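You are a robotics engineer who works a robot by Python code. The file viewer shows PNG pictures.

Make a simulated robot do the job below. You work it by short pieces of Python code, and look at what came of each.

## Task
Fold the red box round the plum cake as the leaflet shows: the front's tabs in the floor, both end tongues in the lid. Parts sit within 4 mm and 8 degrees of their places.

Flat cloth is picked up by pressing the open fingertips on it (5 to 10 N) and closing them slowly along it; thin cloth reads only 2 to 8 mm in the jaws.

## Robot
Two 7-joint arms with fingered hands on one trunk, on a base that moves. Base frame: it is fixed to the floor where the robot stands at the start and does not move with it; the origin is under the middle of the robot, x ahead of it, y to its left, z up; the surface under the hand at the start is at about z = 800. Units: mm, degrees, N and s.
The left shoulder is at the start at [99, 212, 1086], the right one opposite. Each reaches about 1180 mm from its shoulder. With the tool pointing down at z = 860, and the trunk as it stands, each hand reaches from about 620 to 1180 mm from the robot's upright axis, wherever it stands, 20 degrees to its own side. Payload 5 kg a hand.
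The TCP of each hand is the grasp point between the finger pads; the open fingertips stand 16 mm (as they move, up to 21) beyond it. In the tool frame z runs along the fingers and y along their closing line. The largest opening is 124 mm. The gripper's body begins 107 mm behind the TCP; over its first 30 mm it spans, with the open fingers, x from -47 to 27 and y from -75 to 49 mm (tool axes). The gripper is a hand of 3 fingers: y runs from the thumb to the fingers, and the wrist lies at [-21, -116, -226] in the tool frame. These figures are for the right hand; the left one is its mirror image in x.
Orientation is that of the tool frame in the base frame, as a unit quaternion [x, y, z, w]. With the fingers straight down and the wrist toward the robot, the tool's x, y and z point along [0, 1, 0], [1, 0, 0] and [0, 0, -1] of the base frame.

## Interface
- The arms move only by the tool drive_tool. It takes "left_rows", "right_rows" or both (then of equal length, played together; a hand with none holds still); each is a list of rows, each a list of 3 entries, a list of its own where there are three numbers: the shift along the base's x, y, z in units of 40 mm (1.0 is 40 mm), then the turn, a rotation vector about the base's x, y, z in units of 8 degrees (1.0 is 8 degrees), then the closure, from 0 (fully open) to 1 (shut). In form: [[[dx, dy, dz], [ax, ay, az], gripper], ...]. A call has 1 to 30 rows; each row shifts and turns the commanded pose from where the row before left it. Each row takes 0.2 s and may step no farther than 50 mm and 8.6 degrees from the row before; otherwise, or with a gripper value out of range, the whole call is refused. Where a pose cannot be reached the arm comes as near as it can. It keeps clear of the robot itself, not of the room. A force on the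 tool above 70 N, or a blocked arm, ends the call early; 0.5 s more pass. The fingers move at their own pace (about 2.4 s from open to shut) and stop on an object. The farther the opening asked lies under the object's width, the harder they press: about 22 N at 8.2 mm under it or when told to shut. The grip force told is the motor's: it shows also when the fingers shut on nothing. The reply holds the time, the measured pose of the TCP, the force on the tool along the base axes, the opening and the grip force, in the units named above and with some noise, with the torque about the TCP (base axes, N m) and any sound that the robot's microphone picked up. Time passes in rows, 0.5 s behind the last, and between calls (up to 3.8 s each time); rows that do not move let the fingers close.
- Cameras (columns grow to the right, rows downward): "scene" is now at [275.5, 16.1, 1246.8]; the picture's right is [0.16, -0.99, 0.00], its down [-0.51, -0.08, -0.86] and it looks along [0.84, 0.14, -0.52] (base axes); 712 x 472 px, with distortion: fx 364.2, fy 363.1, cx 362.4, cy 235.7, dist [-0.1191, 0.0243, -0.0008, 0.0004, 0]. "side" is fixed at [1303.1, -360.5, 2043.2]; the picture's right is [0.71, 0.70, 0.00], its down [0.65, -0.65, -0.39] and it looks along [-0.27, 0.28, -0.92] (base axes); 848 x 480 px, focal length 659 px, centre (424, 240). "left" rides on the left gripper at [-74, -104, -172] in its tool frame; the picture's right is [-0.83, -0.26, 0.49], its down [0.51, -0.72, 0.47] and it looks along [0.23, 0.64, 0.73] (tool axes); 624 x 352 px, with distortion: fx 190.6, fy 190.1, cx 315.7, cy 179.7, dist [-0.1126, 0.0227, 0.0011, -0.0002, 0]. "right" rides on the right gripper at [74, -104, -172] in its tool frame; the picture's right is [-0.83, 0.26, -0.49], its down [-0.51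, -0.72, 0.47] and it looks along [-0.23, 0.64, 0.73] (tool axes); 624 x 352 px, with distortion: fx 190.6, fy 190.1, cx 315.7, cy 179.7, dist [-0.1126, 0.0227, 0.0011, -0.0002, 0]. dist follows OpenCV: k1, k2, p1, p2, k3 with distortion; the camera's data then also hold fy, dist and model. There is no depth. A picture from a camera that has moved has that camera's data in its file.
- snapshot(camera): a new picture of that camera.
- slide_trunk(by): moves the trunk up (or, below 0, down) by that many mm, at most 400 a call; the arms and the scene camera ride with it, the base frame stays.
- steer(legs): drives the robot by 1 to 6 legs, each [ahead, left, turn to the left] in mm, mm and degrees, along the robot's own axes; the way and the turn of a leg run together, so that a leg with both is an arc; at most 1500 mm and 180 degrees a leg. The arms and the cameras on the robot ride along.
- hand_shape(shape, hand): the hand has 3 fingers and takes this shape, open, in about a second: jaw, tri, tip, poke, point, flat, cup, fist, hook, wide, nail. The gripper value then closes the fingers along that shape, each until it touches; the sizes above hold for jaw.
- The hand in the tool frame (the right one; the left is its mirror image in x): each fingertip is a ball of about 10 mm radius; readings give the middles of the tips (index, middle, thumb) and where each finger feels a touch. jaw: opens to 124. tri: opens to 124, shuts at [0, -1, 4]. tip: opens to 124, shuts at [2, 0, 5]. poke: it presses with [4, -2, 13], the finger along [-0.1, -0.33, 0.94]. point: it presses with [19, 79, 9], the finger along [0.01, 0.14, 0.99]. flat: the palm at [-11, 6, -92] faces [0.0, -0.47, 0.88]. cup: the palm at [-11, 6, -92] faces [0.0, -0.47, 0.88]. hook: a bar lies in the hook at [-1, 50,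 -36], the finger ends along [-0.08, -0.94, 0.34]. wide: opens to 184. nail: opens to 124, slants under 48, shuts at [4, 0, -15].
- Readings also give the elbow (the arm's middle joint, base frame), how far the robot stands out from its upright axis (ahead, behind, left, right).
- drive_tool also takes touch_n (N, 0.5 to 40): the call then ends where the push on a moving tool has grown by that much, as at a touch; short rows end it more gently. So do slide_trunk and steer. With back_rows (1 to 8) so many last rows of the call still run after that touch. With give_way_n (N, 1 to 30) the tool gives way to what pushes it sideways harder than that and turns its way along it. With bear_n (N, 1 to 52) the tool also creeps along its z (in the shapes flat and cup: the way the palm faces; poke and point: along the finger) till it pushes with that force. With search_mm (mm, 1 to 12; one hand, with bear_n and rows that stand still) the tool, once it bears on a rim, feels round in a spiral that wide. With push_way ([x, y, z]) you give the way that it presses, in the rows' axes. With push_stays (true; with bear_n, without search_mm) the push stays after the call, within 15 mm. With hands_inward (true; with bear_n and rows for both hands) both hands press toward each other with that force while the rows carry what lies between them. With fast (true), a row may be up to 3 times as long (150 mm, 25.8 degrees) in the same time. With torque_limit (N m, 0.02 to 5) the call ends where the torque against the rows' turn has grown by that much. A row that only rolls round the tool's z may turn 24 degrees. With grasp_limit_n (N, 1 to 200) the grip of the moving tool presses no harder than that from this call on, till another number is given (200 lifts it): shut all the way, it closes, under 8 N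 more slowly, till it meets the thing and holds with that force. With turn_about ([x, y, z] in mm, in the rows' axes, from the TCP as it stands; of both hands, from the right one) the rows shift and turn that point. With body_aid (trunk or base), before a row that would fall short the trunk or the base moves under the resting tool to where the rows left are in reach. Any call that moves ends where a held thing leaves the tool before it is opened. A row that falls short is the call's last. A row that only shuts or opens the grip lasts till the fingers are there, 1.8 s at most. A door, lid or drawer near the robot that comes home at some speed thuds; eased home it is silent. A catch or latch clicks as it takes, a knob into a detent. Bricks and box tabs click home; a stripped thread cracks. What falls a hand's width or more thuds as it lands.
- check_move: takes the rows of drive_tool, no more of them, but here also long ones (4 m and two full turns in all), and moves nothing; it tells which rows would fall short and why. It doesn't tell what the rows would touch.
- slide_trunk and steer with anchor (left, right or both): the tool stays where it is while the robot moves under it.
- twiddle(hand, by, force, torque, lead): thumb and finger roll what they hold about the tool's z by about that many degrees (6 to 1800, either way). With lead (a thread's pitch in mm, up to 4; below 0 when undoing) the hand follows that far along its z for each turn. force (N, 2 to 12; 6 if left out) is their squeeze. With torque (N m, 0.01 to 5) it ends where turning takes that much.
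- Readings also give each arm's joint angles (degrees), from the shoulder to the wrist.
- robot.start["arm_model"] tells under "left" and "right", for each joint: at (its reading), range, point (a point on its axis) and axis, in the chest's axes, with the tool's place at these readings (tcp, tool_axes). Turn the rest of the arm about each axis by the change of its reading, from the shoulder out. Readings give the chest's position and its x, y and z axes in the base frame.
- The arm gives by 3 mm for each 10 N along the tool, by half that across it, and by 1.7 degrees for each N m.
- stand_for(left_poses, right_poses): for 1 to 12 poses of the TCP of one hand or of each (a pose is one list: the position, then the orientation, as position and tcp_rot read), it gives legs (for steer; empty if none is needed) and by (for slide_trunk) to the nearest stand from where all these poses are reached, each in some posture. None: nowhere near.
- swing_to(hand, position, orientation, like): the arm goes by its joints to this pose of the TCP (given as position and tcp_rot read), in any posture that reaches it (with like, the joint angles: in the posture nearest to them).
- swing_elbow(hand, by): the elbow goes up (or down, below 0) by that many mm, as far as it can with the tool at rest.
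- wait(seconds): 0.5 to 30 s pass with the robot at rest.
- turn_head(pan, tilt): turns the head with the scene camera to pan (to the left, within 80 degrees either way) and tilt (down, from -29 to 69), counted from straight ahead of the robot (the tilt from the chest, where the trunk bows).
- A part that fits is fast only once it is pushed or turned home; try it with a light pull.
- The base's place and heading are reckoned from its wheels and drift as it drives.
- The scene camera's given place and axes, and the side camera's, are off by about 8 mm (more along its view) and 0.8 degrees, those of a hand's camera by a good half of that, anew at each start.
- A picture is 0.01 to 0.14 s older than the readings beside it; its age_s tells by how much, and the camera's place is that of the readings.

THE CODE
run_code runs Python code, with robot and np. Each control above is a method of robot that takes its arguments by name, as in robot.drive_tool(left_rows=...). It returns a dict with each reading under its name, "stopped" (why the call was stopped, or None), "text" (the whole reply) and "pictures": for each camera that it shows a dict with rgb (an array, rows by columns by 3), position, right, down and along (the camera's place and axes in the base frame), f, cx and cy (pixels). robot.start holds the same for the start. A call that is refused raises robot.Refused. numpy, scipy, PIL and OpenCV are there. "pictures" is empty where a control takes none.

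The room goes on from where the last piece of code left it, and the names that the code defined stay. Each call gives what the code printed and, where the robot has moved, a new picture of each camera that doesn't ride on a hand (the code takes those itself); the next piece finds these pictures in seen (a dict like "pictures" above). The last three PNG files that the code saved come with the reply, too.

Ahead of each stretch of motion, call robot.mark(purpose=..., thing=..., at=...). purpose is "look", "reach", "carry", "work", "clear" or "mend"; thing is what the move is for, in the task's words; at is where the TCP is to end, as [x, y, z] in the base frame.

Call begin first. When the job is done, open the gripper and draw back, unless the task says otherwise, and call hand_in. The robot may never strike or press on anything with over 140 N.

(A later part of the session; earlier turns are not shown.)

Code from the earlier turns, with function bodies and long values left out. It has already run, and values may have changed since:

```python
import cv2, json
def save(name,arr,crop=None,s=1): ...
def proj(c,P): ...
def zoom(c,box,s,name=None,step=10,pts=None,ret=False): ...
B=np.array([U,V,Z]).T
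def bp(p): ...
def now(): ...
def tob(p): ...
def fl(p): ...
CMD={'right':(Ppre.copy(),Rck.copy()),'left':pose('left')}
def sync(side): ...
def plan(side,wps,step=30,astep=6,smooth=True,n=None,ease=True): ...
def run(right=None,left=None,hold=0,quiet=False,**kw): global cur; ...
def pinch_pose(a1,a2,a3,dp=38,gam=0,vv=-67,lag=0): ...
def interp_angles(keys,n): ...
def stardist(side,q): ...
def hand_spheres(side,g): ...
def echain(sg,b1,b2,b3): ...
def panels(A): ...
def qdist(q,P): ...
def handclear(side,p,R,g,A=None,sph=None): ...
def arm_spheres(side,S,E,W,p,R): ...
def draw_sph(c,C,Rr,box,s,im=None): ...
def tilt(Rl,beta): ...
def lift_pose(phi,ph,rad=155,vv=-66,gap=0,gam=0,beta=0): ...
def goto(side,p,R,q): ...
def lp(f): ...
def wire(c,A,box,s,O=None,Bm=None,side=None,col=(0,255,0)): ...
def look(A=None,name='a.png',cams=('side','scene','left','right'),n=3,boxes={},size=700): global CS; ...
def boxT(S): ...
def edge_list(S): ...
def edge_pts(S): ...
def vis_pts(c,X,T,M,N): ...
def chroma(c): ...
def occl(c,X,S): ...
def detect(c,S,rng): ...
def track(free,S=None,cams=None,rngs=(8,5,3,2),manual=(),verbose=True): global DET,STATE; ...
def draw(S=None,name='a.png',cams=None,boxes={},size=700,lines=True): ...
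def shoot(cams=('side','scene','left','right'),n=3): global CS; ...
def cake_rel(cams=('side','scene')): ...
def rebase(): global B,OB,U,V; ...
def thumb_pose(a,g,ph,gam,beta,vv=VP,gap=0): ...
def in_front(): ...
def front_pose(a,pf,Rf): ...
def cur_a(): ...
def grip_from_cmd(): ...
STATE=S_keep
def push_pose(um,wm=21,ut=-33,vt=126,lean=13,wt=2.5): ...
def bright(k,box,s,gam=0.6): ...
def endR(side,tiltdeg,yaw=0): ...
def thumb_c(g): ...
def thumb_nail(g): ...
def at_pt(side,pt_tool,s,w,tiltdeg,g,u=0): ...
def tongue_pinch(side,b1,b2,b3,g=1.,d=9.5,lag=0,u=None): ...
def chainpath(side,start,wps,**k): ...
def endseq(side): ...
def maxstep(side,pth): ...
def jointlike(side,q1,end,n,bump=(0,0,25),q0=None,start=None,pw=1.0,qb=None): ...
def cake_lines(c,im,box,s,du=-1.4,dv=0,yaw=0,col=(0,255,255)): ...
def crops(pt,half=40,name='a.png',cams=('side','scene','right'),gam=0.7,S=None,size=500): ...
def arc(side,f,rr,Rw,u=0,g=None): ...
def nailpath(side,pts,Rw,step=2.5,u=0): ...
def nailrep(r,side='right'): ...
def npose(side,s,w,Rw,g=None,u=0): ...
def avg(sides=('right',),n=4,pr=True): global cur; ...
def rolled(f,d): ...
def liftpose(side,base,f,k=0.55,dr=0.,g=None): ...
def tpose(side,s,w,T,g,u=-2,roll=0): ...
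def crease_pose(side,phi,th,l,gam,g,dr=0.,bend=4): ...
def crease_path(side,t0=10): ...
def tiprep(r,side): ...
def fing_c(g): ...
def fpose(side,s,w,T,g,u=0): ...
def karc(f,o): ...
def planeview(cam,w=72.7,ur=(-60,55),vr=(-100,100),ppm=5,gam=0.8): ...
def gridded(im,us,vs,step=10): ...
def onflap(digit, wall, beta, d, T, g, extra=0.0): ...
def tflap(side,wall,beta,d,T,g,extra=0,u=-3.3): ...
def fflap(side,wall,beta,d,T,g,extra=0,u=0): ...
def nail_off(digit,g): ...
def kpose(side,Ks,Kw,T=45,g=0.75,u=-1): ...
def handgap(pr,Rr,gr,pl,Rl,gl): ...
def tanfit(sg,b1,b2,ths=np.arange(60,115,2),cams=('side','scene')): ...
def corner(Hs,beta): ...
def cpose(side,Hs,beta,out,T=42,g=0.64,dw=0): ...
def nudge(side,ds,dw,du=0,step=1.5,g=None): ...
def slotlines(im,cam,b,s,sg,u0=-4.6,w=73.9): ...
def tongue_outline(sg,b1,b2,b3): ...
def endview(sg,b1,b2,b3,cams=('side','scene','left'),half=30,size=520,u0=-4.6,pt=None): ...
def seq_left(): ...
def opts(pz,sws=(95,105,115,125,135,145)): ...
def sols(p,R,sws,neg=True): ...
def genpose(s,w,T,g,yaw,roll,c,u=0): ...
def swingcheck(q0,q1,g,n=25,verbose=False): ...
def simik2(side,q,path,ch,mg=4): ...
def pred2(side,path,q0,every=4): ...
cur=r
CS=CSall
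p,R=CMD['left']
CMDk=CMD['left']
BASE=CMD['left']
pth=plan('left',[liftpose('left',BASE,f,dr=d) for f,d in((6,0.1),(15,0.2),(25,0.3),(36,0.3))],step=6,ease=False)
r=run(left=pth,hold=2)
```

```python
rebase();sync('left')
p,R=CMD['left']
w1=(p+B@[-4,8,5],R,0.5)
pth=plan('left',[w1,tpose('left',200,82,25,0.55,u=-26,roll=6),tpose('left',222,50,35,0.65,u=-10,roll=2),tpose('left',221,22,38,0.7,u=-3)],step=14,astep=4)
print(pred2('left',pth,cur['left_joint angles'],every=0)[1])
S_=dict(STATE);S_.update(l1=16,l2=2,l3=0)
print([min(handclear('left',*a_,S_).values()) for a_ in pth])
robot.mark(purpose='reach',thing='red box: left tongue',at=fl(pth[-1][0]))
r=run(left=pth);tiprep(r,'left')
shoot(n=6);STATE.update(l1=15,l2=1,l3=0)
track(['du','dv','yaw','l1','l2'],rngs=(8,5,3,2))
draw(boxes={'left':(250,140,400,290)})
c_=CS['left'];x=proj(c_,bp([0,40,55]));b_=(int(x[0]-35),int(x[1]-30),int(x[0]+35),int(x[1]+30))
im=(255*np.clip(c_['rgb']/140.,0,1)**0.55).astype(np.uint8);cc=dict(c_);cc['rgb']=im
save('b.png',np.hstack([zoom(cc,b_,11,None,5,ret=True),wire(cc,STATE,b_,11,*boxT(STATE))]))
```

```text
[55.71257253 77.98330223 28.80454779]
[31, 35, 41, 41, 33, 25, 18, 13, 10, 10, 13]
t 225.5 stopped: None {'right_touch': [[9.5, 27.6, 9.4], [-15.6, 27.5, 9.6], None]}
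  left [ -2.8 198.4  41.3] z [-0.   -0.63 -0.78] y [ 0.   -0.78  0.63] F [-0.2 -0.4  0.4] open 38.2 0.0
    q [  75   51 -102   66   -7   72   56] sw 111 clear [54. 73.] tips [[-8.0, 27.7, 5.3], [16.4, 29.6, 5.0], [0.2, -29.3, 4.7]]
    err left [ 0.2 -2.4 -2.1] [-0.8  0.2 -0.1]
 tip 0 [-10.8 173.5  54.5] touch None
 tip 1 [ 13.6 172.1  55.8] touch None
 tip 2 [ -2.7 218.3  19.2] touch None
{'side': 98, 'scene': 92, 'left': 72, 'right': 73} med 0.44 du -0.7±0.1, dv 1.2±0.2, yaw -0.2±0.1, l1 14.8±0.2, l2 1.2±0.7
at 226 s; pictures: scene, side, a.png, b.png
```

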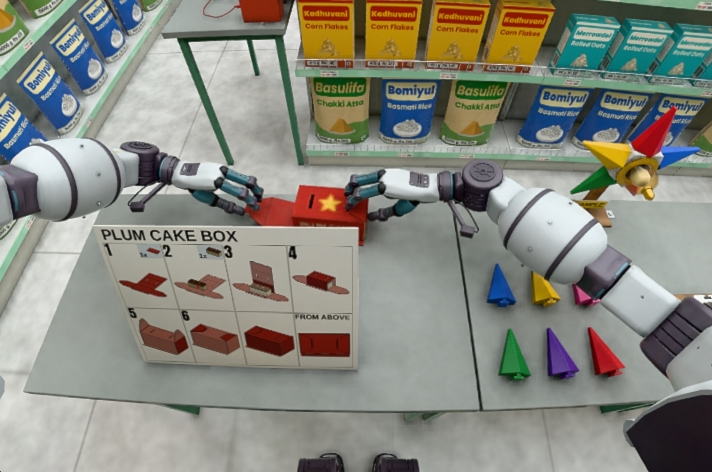

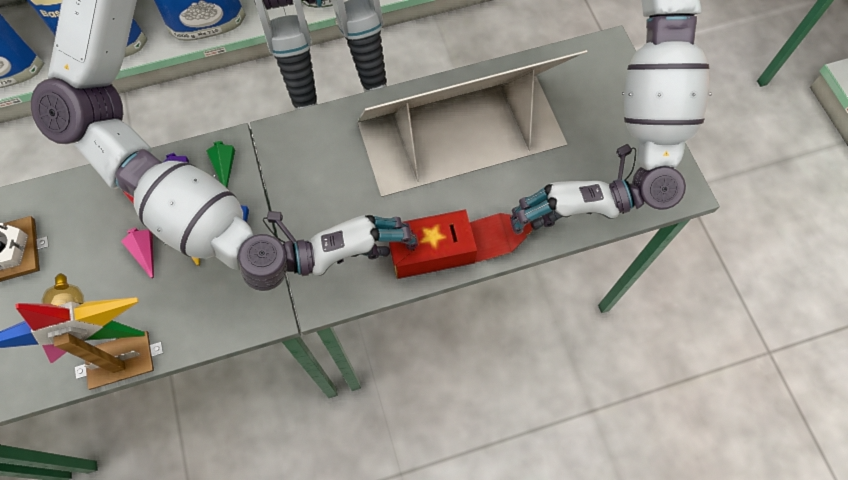

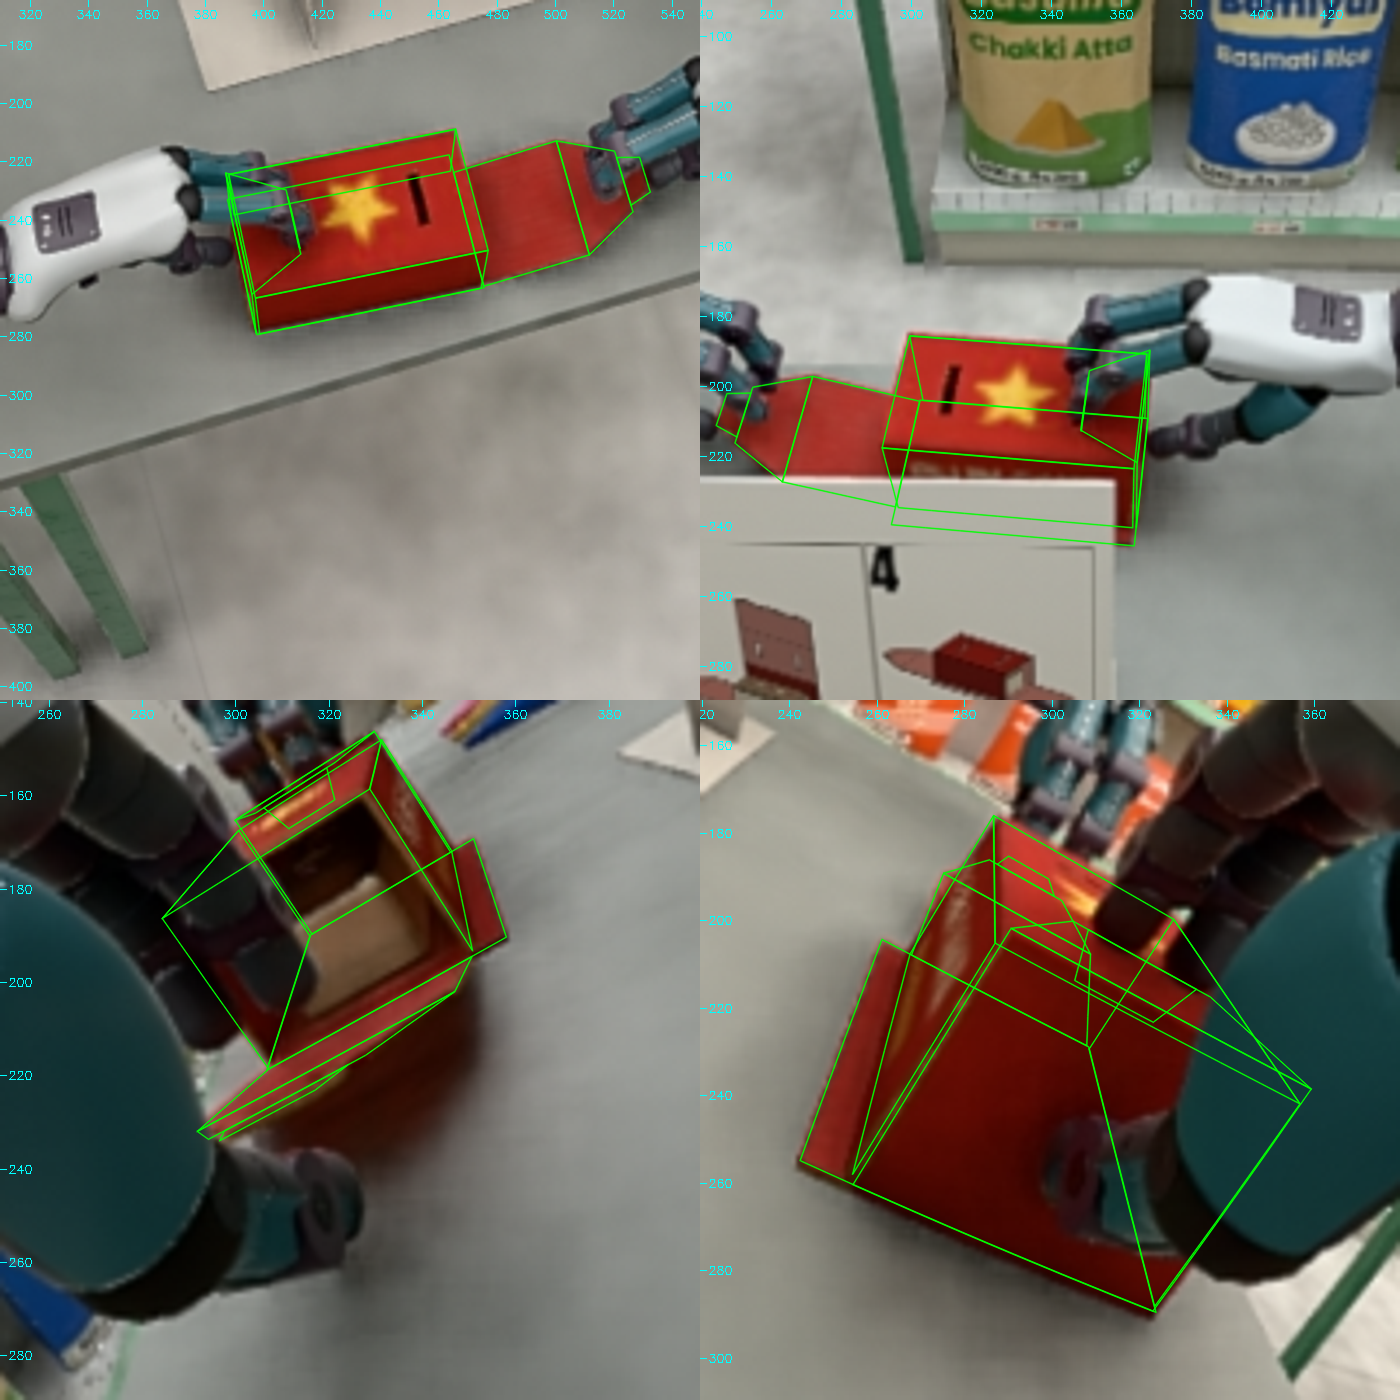

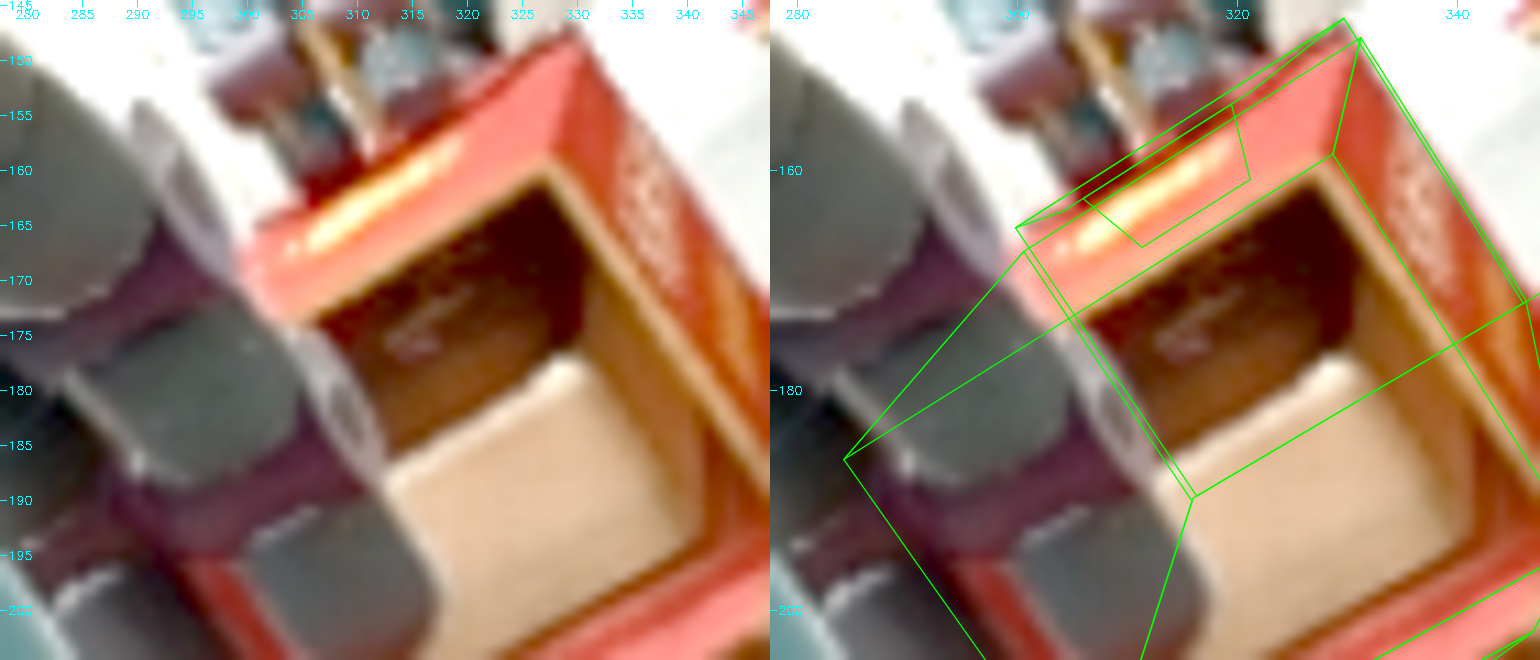

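```python
rebase();sync('left')
sd='left'
a=[tpose(sd,212,19.5,38,0.72),tpose(sd,205,20,38,0.77),crease_pose(sd,17,3,12.5,55,0.87,bend=2),crease_pose(sd,18,10,12,52,0.95)]
b=[crease_pose(sd,17,30,11.5,38,0.975,-0.5),crease_pose(sd,13,60,11.5,18,0.975,-1),crease_pose(sd,7,90,11.5,3,0.97,-1.5)]
c=[crease_pose(sd,2,112,10.5,-1,0.95,-1.5,bend=2),tpose(sd,192,16.3,-3,0.93)]
for x in a+b+c:
    p,R,g=x;print(tob(p+R@thumb_c(g)).round(1),tob(p+R@(fing_c(g)*[-1,1,1])).round(1),(B.T@R[:,2]).round(2),g)
pth=plan(sd,a+b,step=4.5,astep=3.5)
_,w_=pred2(sd,plan(sd,a+b+c,step=6,astep=4),cur['left_joint angles'],every=4);print(w_,len(pth))
```

```text
[ -2.  212.   19.5] [  1.3 168.4  53.3] [ 0.   -0.62 -0.79] 0.72
[ -2. 205.  20.] [  1.3 166.2  50. ] [ 0.   -0.62 -0.79] 0.77
[ -2.  202.9  27.8] [  1.3 173.2  49.7] [ 0.  -0.6 -0.8] 0.87
[ -2.  202.6  32.1] [  1.3 179.4  46. ] [ 0.   -0.52 -0.85] 0.95
[ -2.  202.7  35.1] [  1.3 179.8  42.5] [ 0.   -0.31 -0.95] 0.975
[ -2.  202.   34.4] [  1.3 178.   35.2] [ 0.   -0.04 -1.  ] 0.975
[ -2.  198.9  27.8] [  1.3 174.5  24.7] [-0.    0.12 -0.99] 0.97
[ -2.  196.2  19.4] [  1.3 169.2  17.1] [-0.    0.08 -1.  ] 0.95
[ -2.  192.   16.3] [  1.3 162.5  14.6] [-0.    0.05 -1.  ] 0.93
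0 [ -2. 194.  40.] [  75   51 -102   66   -8   71   56] sw 111 [52. 74. 44.] err 0.0
4 [ -2. 193.  43.] [  78   52 -105   71  -12   66   59] sw 111 [55. 96. 42.] err 0.0
8 [ -2. 192.  43.] [  88   54 -113   80  -25   53   71] sw 113 [ 68. 110.  34.] err 0.0
12 [ -2. 189.  38.] [  99   50 -125   88  -41   42   89] sw 118 [85. 99. 22.] err 0.0
16 [ -2. 183.  23.] [ 101   47 -129   89  -46   39   95] sw 121 [88. 80. 18.] err 0.0
18 [ -2. 177.  20.] [  99   47 -128   88  -44   39   93] sw 120 [83. 78. 19.] err 0.0
[50.1627979  73.85783222 16.20602386] 19
at 226 s; pictures: none, as the robot has not moved
```

```python
robot.mark(purpose='work',thing='red box: crease the left tongue',at=fl(tpose(sd,181,19,-3,0.93)[0]))
r=run(left=pth,hold=2);tiprep(r,'left')
shoot();STATE.update(l1=6,l2=4,l3=88)
track(['du','dv','yaw','l1'],rngs=(5,3,2))
crops(bp([0,185,20]),40,S=STATE,cams=('side','scene','left'))
```

```text
t 230.2 stopped: None {'left_mean force': [1.08, 2.87, 1.23], 'left_touch': [[-13.3, 9.3, 14.2], [9.6, 6.1, 15.3], [-0.2, -3.4, 3.1]], 'right_mean force': [-0.23, -0.6, 9.72], 'right_touch': [[8.9, 27.0, 10.3], [-15.4, 25.8, 10.5], None]}
  left [ -1.3 187.1  29.5] z [ 0.    0.12 -0.99] y [-0.   -0.99 -0.12] F [-1.3  3.2  1.1] open 4.4 3.7
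    q [ 101   48 -127   90  -52   40  100] sw 119 clear [92. 85.] tips [[-7.4, 9.1, 4.1], [15.3, 9.7, 4.8], [-0.4, -13.2, 3.5]]
    err left [ 0.7  1.2 -1.2] [ 0.3 -0.2 -0.1]
 tip 0 [ -8.7 178.5  24.3] touch [-14.5 179.6  14.2]
 tip 1 [ 14.1 178.   23.6] touch [  8.4 182.8  13.6]
 tip 2 [ -1.6 200.6  27.6] touch [ -1.4 190.8  26.8]
 mean F [-0.6  3.   1.2] heard None
{'side': 86, 'scene': 75, 'left': 106, 'right': 77} med 0.69 du 0.5±0.1, dv 1.1±0.3, yaw 0.2±0.1, l1 4.4±0.3
at 230 s; pictures: scene, side, a.png
```

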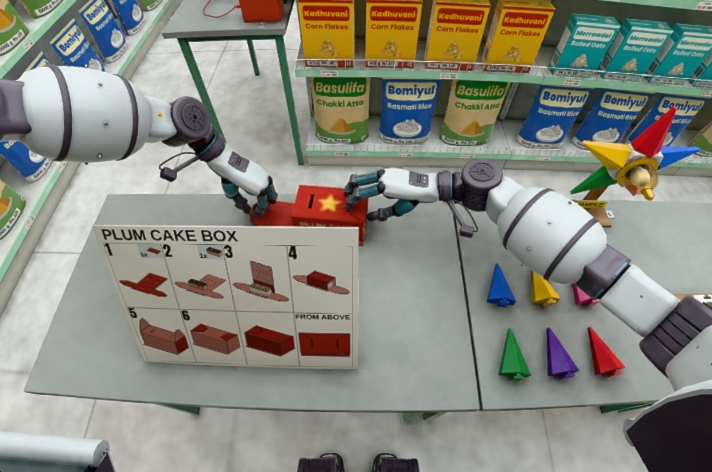

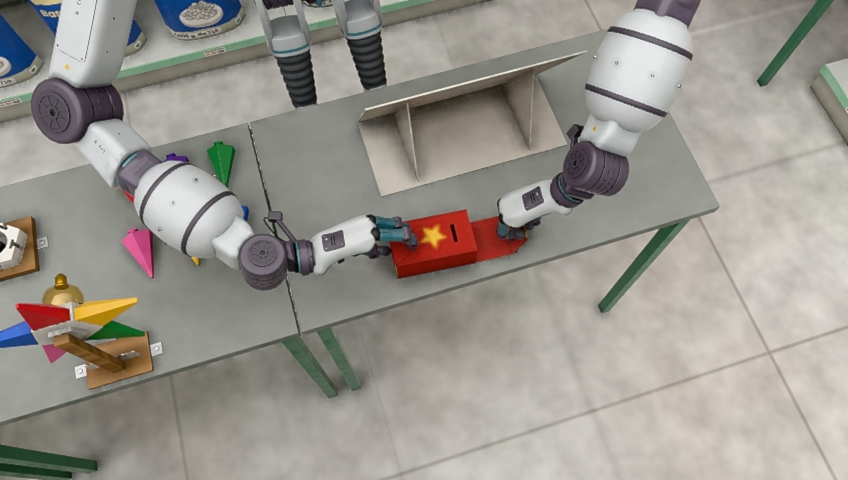

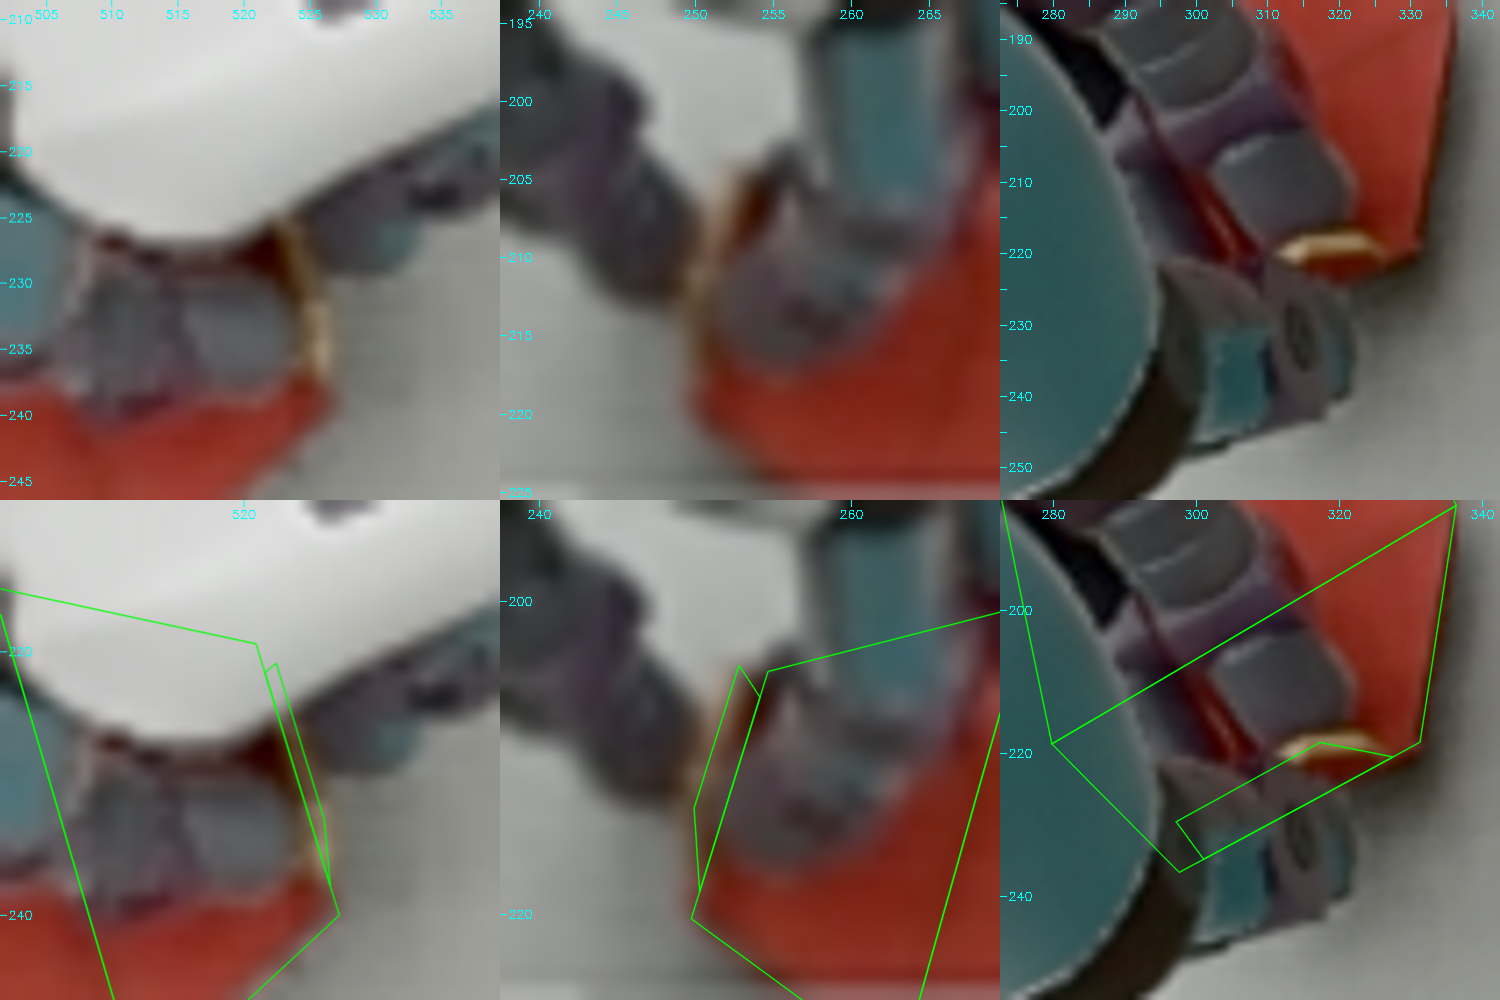

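```python
STATE['dv']*=0.6;rebase()
pth=plan(sd,[tpose(sd,197,20,-4,0.95),tpose(sd,193.5,16.5,-2,0.93),tpose(sd,187,17,-1,0.92),tpose(sd,181,18,0,0.92)],step=2.2,astep=3,ease=False)
r=run(left=pth,hold=3,touch_n=8);tiprep(r,'left')
shoot();STATE.update(l1=0,l2=0,l3=160)
crops(bp([0,185,10]),30,S=STATE,cams=('side','scene','left'))
```

```text
t 233.7 stopped: None {'left_mean force': [0.6, 0.84, 2.22], 'left_touch': [None, None, [-2.8, -16.3, 15.4]], 'right_mean force': [0.39, -0.36, 10.08], 'right_touch': [[7.7, 26.4, 9.6], [-16.0, 27.0, 10.2], None]}
  left [ -1.6 166.8  23.2] z [ 0.    0.01 -1.  ] y [-0.   -1.   -0.01] F [ 0.1 -0.5  2.1] open 8.6 0.1
    q [  96   49 -122   88  -46   41   93] sw 116 clear [75. 83.] tips [[-9.6, 15.4, 5.1], [15.1, 15.5, 4.6], [-0.4, -14.0, 3.2]]
    err left [0.4 1.5 0.8] [ 0.5 -0.2 -0.1]
 tip 0 [-11.2 151.5  17.9] touch None
 tip 1 [ 13.5 151.4  18.5] touch None
 tip 2 [ -2.  180.9  20.1] touch [ -4.3 183.3   7.9]
 mean F [0.1 1.  2.2] heard None
at 234 s; pictures: scene, side, a.png
```

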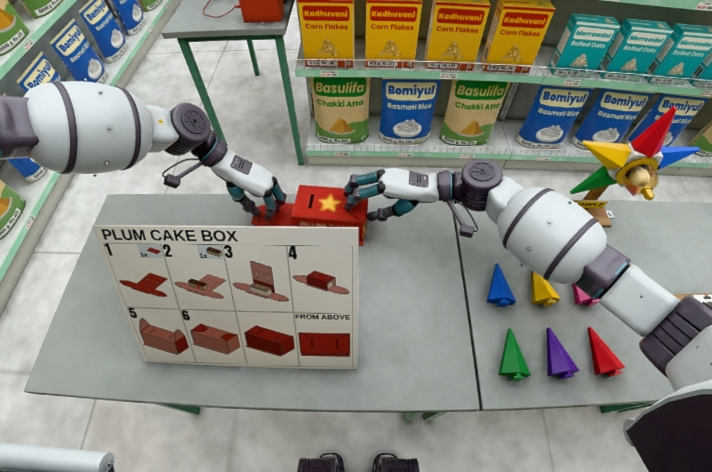

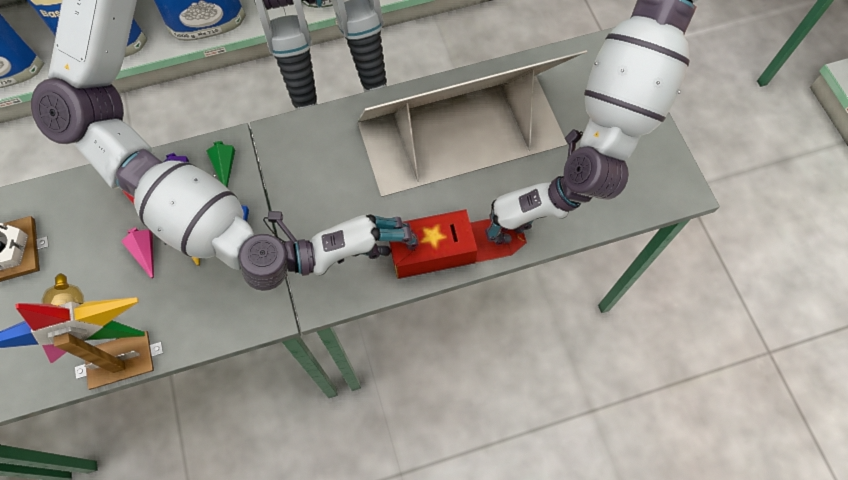

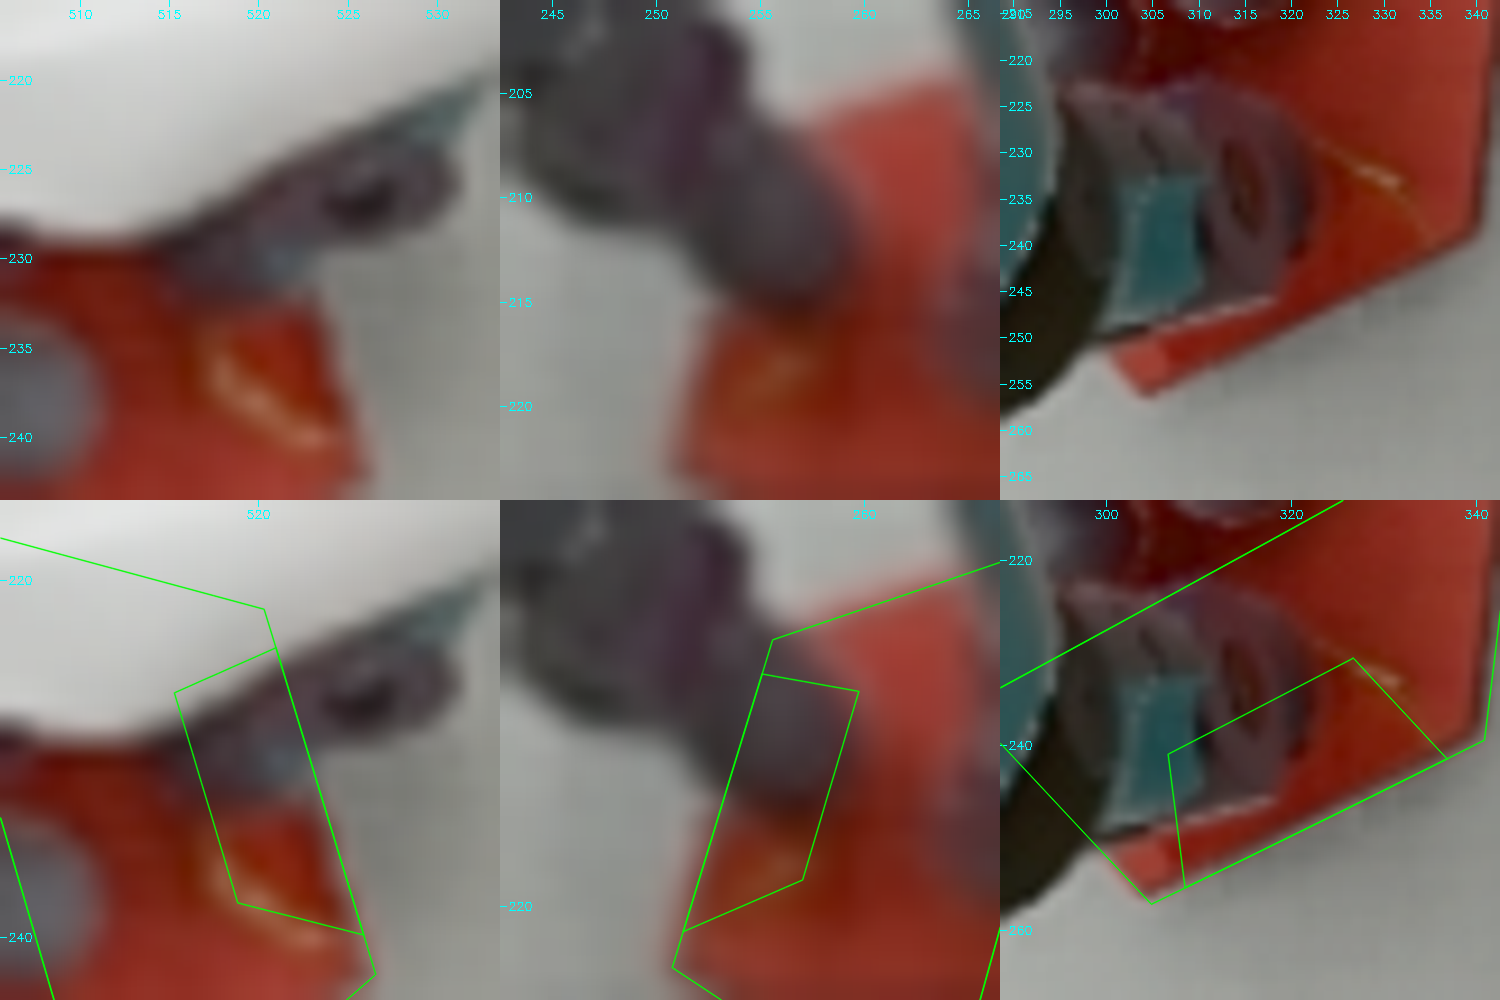

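```python
pth=nudge('left',0,-2.6,step=1.3)
r=run(left=pth,hold=3,quiet=True);tiprep(r,'left')
pth=plan(sd,[tpose(sd,189,18.5,3,0.9),tpose(sd,199,17,10,0.83),tpose(sd,207,15.5,17,0.76)],step=5,astep=4)
robot.mark(purpose='reach',thing='red box: end of the left flap',at=fl(pth[-1][0]))
r=run(left=pth);tiprep(r,'left')
shoot(n=5);STATE.update(l1=6,l2=0,l3=85)
track(['du','dv','yaw','l1'],rngs=(5,3,2))
crops(bp([0,188,18]),30,S=STATE,cams=('side','scene','left'))
```

```text
tip 0 [-11.8 150.4  15.9] touch None
 tip 1 [ 12.9 150.3  16.4] touch None
 tip 2 [ -2.4 182.   17.2] touch [ -7.3 185.2   5.3]
 mean F [ 0.5 -0.6  4.6] heard None
t 237.3 stopped: None {'right_touch': [[8.8, 26.1, 10.0], [-15.6, 26.0, 9.2], None]}
  left [ -0.5 183.8  26. ] z [ 0.   -0.29 -0.96] y [-0.   -0.96  0.29] F [ 0.2 -0.1 -0.4] open 27.7 0.1
    q [  83   53 -108   79  -28   53   72] sw 110 clear [52. 93.] tips [[-9.2, 23.8, 5.5], [15.1, 24.5, 5.2], [-0.2, -26.3, 4.5]]
    err left [ 1.5 -0.1 -1.2] [-0.1 -0.2 -0.1]
 tip 0 [ -9.8 159.5  27.6] touch None
 tip 1 [ 14.5 158.8  28.2] touch None
 tip 2 [ -0.7 207.6  13.9] touch None
{'side': 88, 'scene': 82, 'left': 98, 'right': 76} med 0.66 du 0.2±0.1, dv -0.1±0.3, yaw 0.0±0.1, l1 6.4±0.2
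at 237 s; pictures: scene, side, a.png
```

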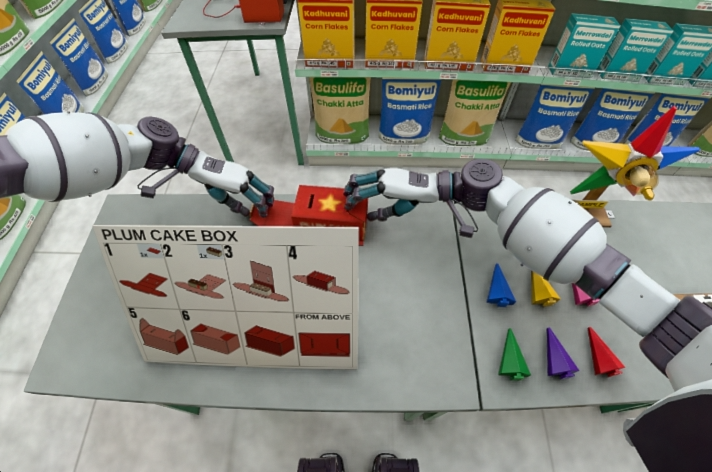

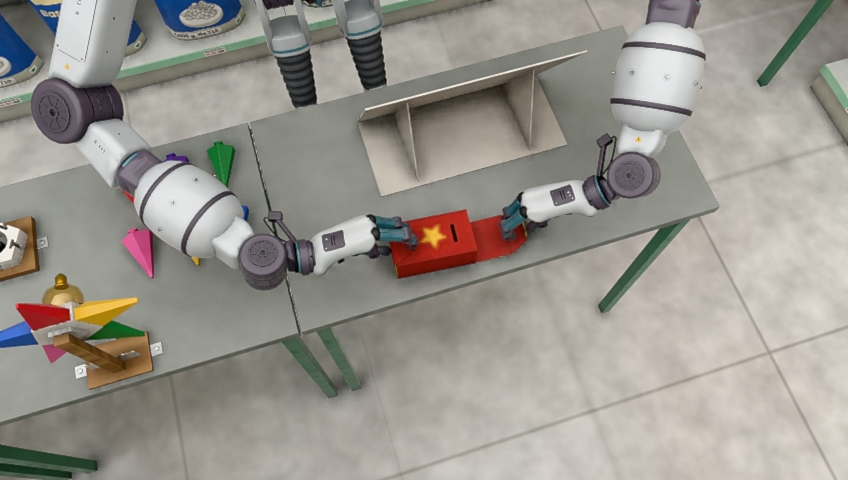

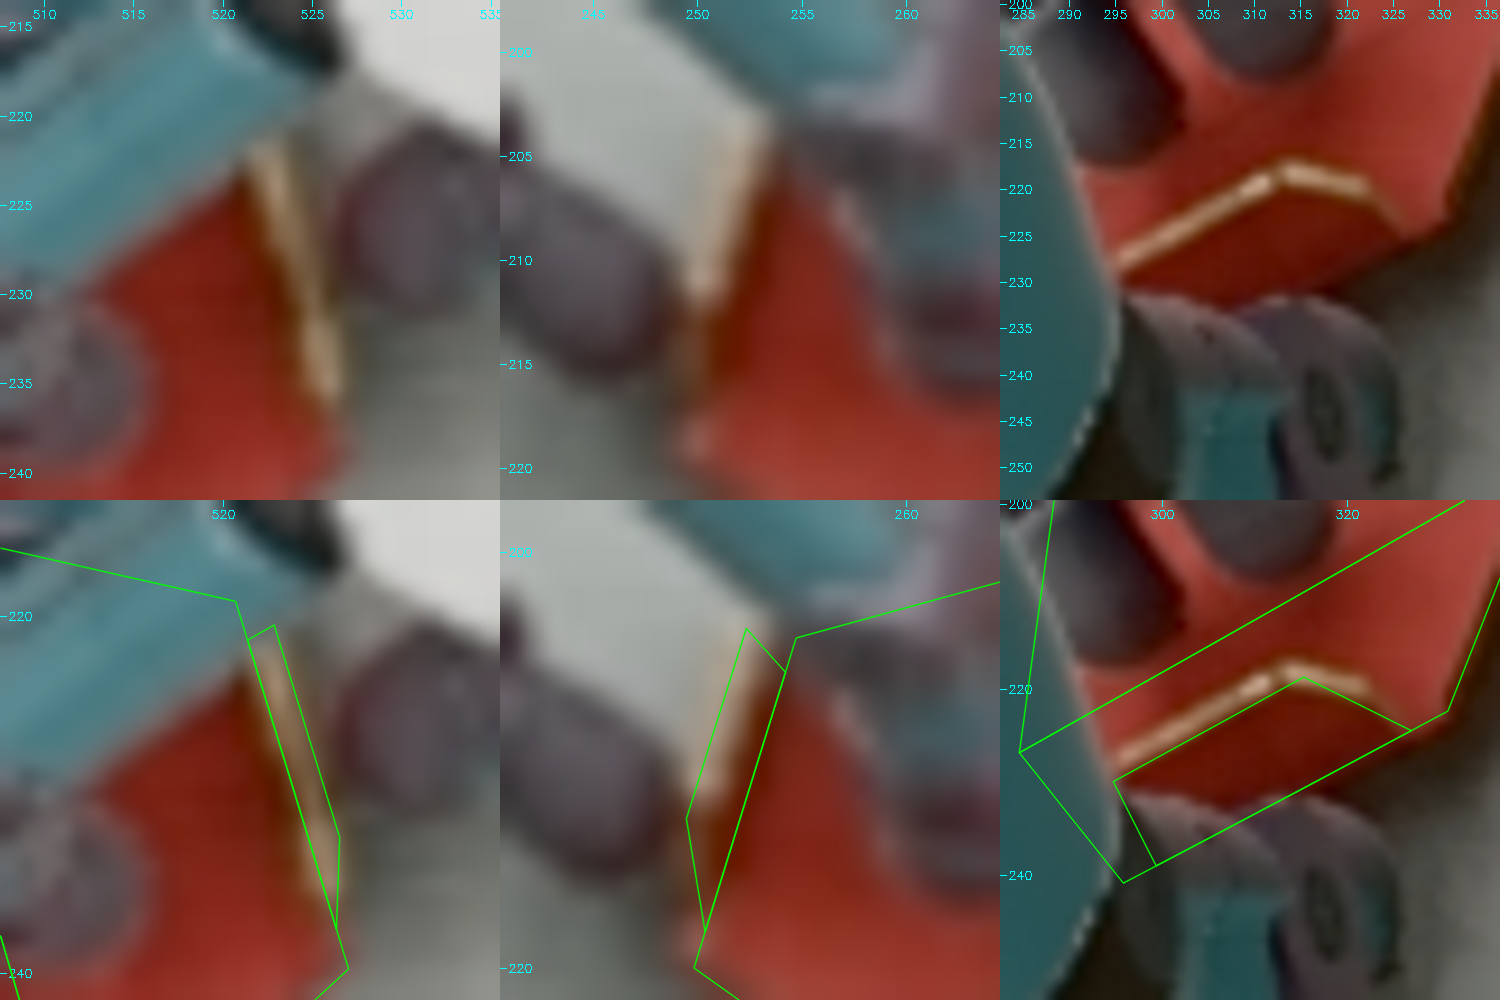

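```python
STATE['l3']=89;rebase()
c_=CS['left'];x=proj(c_,bp([0,70,28]));b_=np.array([int(x[0]-40),int(x[1]-35),int(x[0]+40),int(x[1]+35)]);s=10
src=(255*np.clip(c_['rgb']/200.,0,1)**0.6).astype(np.uint8);M=np.array([[s,0,(0.5-b_[0])*s-0.5],[0,s,(0.5-b_[1])*s-0.5]]);a_=cv2.warpAffine(src,M,(800,700),flags=cv2.INTER_CUBIC);o=a_.copy()
def pl(o,P,col,cl=True): cv2.polylines(o,[np.int32((proj(c_,np.array([bp(p) for p in P]))-b_[:2]+0.5)*s*16)],cl,col,1,cv2.LINE_AA,4)
pl(o,[[-27,65,2.8],[27,65,2.8],[27,65,43],[-27,65,43]],(0,255,0));pl(o,[[-44,77.8,2.8],[44,77.8,2.8],[44,77.8,72.5],[-44,77.8,72.5]],(0,255,255))
save('a.png',np.hstack([a_,o]))
```

```text
(c, im, box, s, du=-1.4, dv=0, yaw=0, col=(0, 255, 255))
(k, box, s, gam=0.6)
at 237 s; pictures: a.png
```

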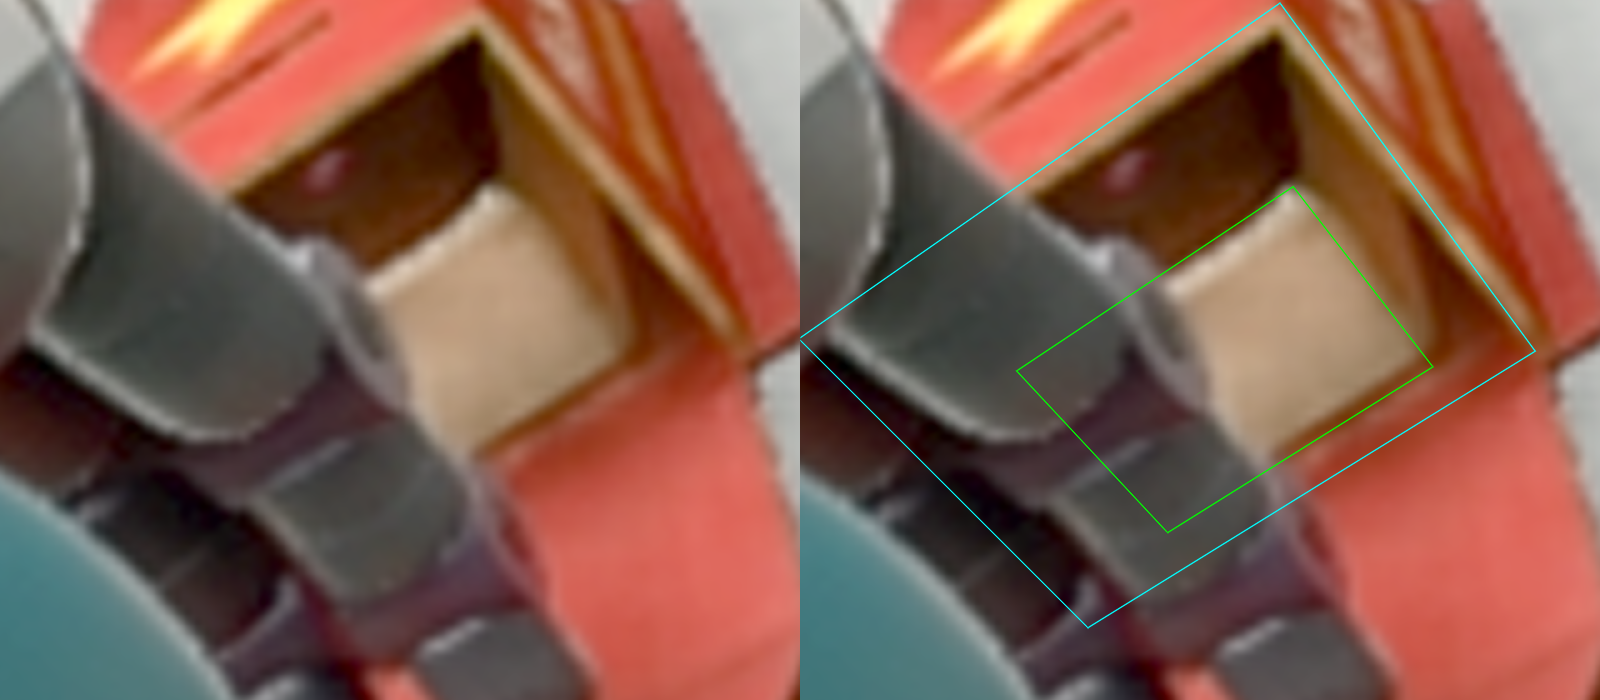

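```python
shoot(('left',),n=10);c_=CS['left']
Sall=dict(STATE);track(['du','dv','dw','yaw'],rngs=(3,2));SL=dict(STATE);STATE.update(Sall)
O_,Bm_=boxT(SL)
def planeview2(cam,O_,Bm_,w,ur,vr,ppm=9):
    us=np.arange(ur[1],ur[0],-1/ppm);vs=np.arange(vr[1],vr[0],-1/ppm);vv,uu=np.meshgrid(vs,us)
    P=O_+np.stack([uu,vv,np.full_like(uu,w)],-1)@Bm_.T;x=proj(cam,P.reshape(-1,3)).reshape(*uu.shape,2).astype(np.float32)
    return cv2.remap((255*np.clip(cam['rgb']/200.,0,1)**0.6).astype(np.uint8),x[...,0],x[...,1],cv2.INTER_CUBIC),us,vs
ims=[gridded(*planeview2(c_,O_,Bm_,w,(-65,15),(35,105))) for w in(2.8,41)]
x=proj(c_,bp([0,70,28]));b_=np.array([int(x[0]-36),int(x[1]-36),int(x[0]+36),int(x[1]+36)]);s=10
M=np.array([[s,0,(0.5-b_[0])*s-0.5],[0,s,(0.5-b_[1])*s-0.5]]);o=cv2.warpAffine((255*np.clip(c_['rgb']/200.,0,1)**0.6).astype(np.uint8),M,(720,720),flags=cv2.INTER_CUBIC)
STATE.update(SL);cake_lines(c_,o,b_,s,du=0);STATE.update(Sall)
save('a.png',np.hstack(ims+[o]))
```

```text
{'left': 99} med 0.16 du -0.8±0.2, dv 1.3±0.9, dw 0.4±0.4, yaw -0.3±0.1
at 237 s; pictures: a.png
```

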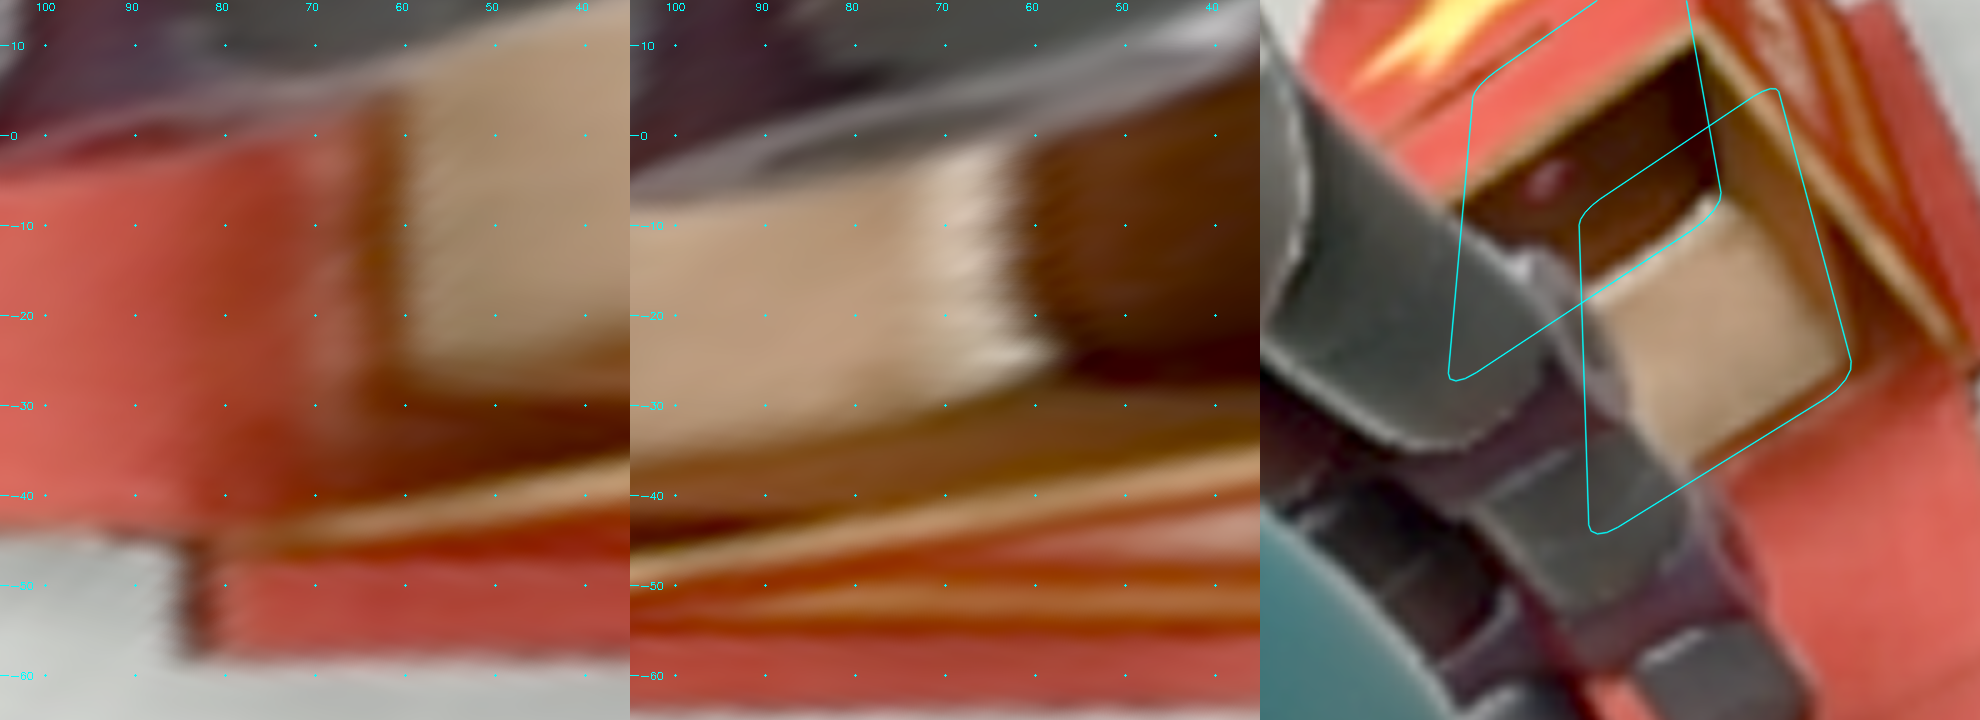

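```python
sync('left')
pth=plan(sd,[tpose(sd,198,14.8,19,0.75)],step=1.4,ease=False)
r=run(left=pth,touch_n=2.5,quiet=True);tiprep(r,'left');print(r['stopped'],(B.T@r['left_contact_force']).round(1))
wp=[tpose(sd,*karc(f,o),T,0.75) for f,o,T in((7.5,(7.0,1.5),20),(14,(7,1.5),22),(24,(7,1),26),(36,(7,0),30),(48,(7,-1),33),(60,(7.5,-2.5),35),(72,(8.5,-4),36),(82,(9.5,-5),36))]
pth=plan(sd,wp,step=9)
print(len(pth),pred2(sd,pth,cur['left_joint angles'],every=5)[1])
```

```text
tip 0 [-13.2 153.   30.6] touch None
 tip 1 [ 11.  151.9  31.3] touch None
 tip 2 [ -3.8 202.9  15.7] touch [ -4.4 191.7  16.2]
stopped in row 7 (left hand): the force on the tool changed by as much as was asked; the commanded pose now lies on the row's line, as far along as the tool got [-0.4  1.4  0.6]
0 [ -2. 174.  31.] [  82   53 -106   78  -26   54   70] sw 109 [47. 98. 41.] err 0.0
5 [ -2. 168.  63.] [  81   54 -103   79  -21   58   69] sw 107 [ 53. 127.  44.] err 0.0
10 [ -2. 143. 100.] [  80   55 -100   81  -16   60   68] sw 105 [ 53. 153.  47.] err 0.0
15 [ -2. 108. 121.] [ 80  54 -99  84 -15  58  68] sw 103 [ 47. 164.  48.] err 0.0
19 [ -2.  87. 126.] [ 80  54 -99  85 -15  56  69] sw 102 [ 42. 168.  48.] err 0.0
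20 [42.49521039 98.01282249 41.25131043]
at 240 s; pictures: scene, side
```

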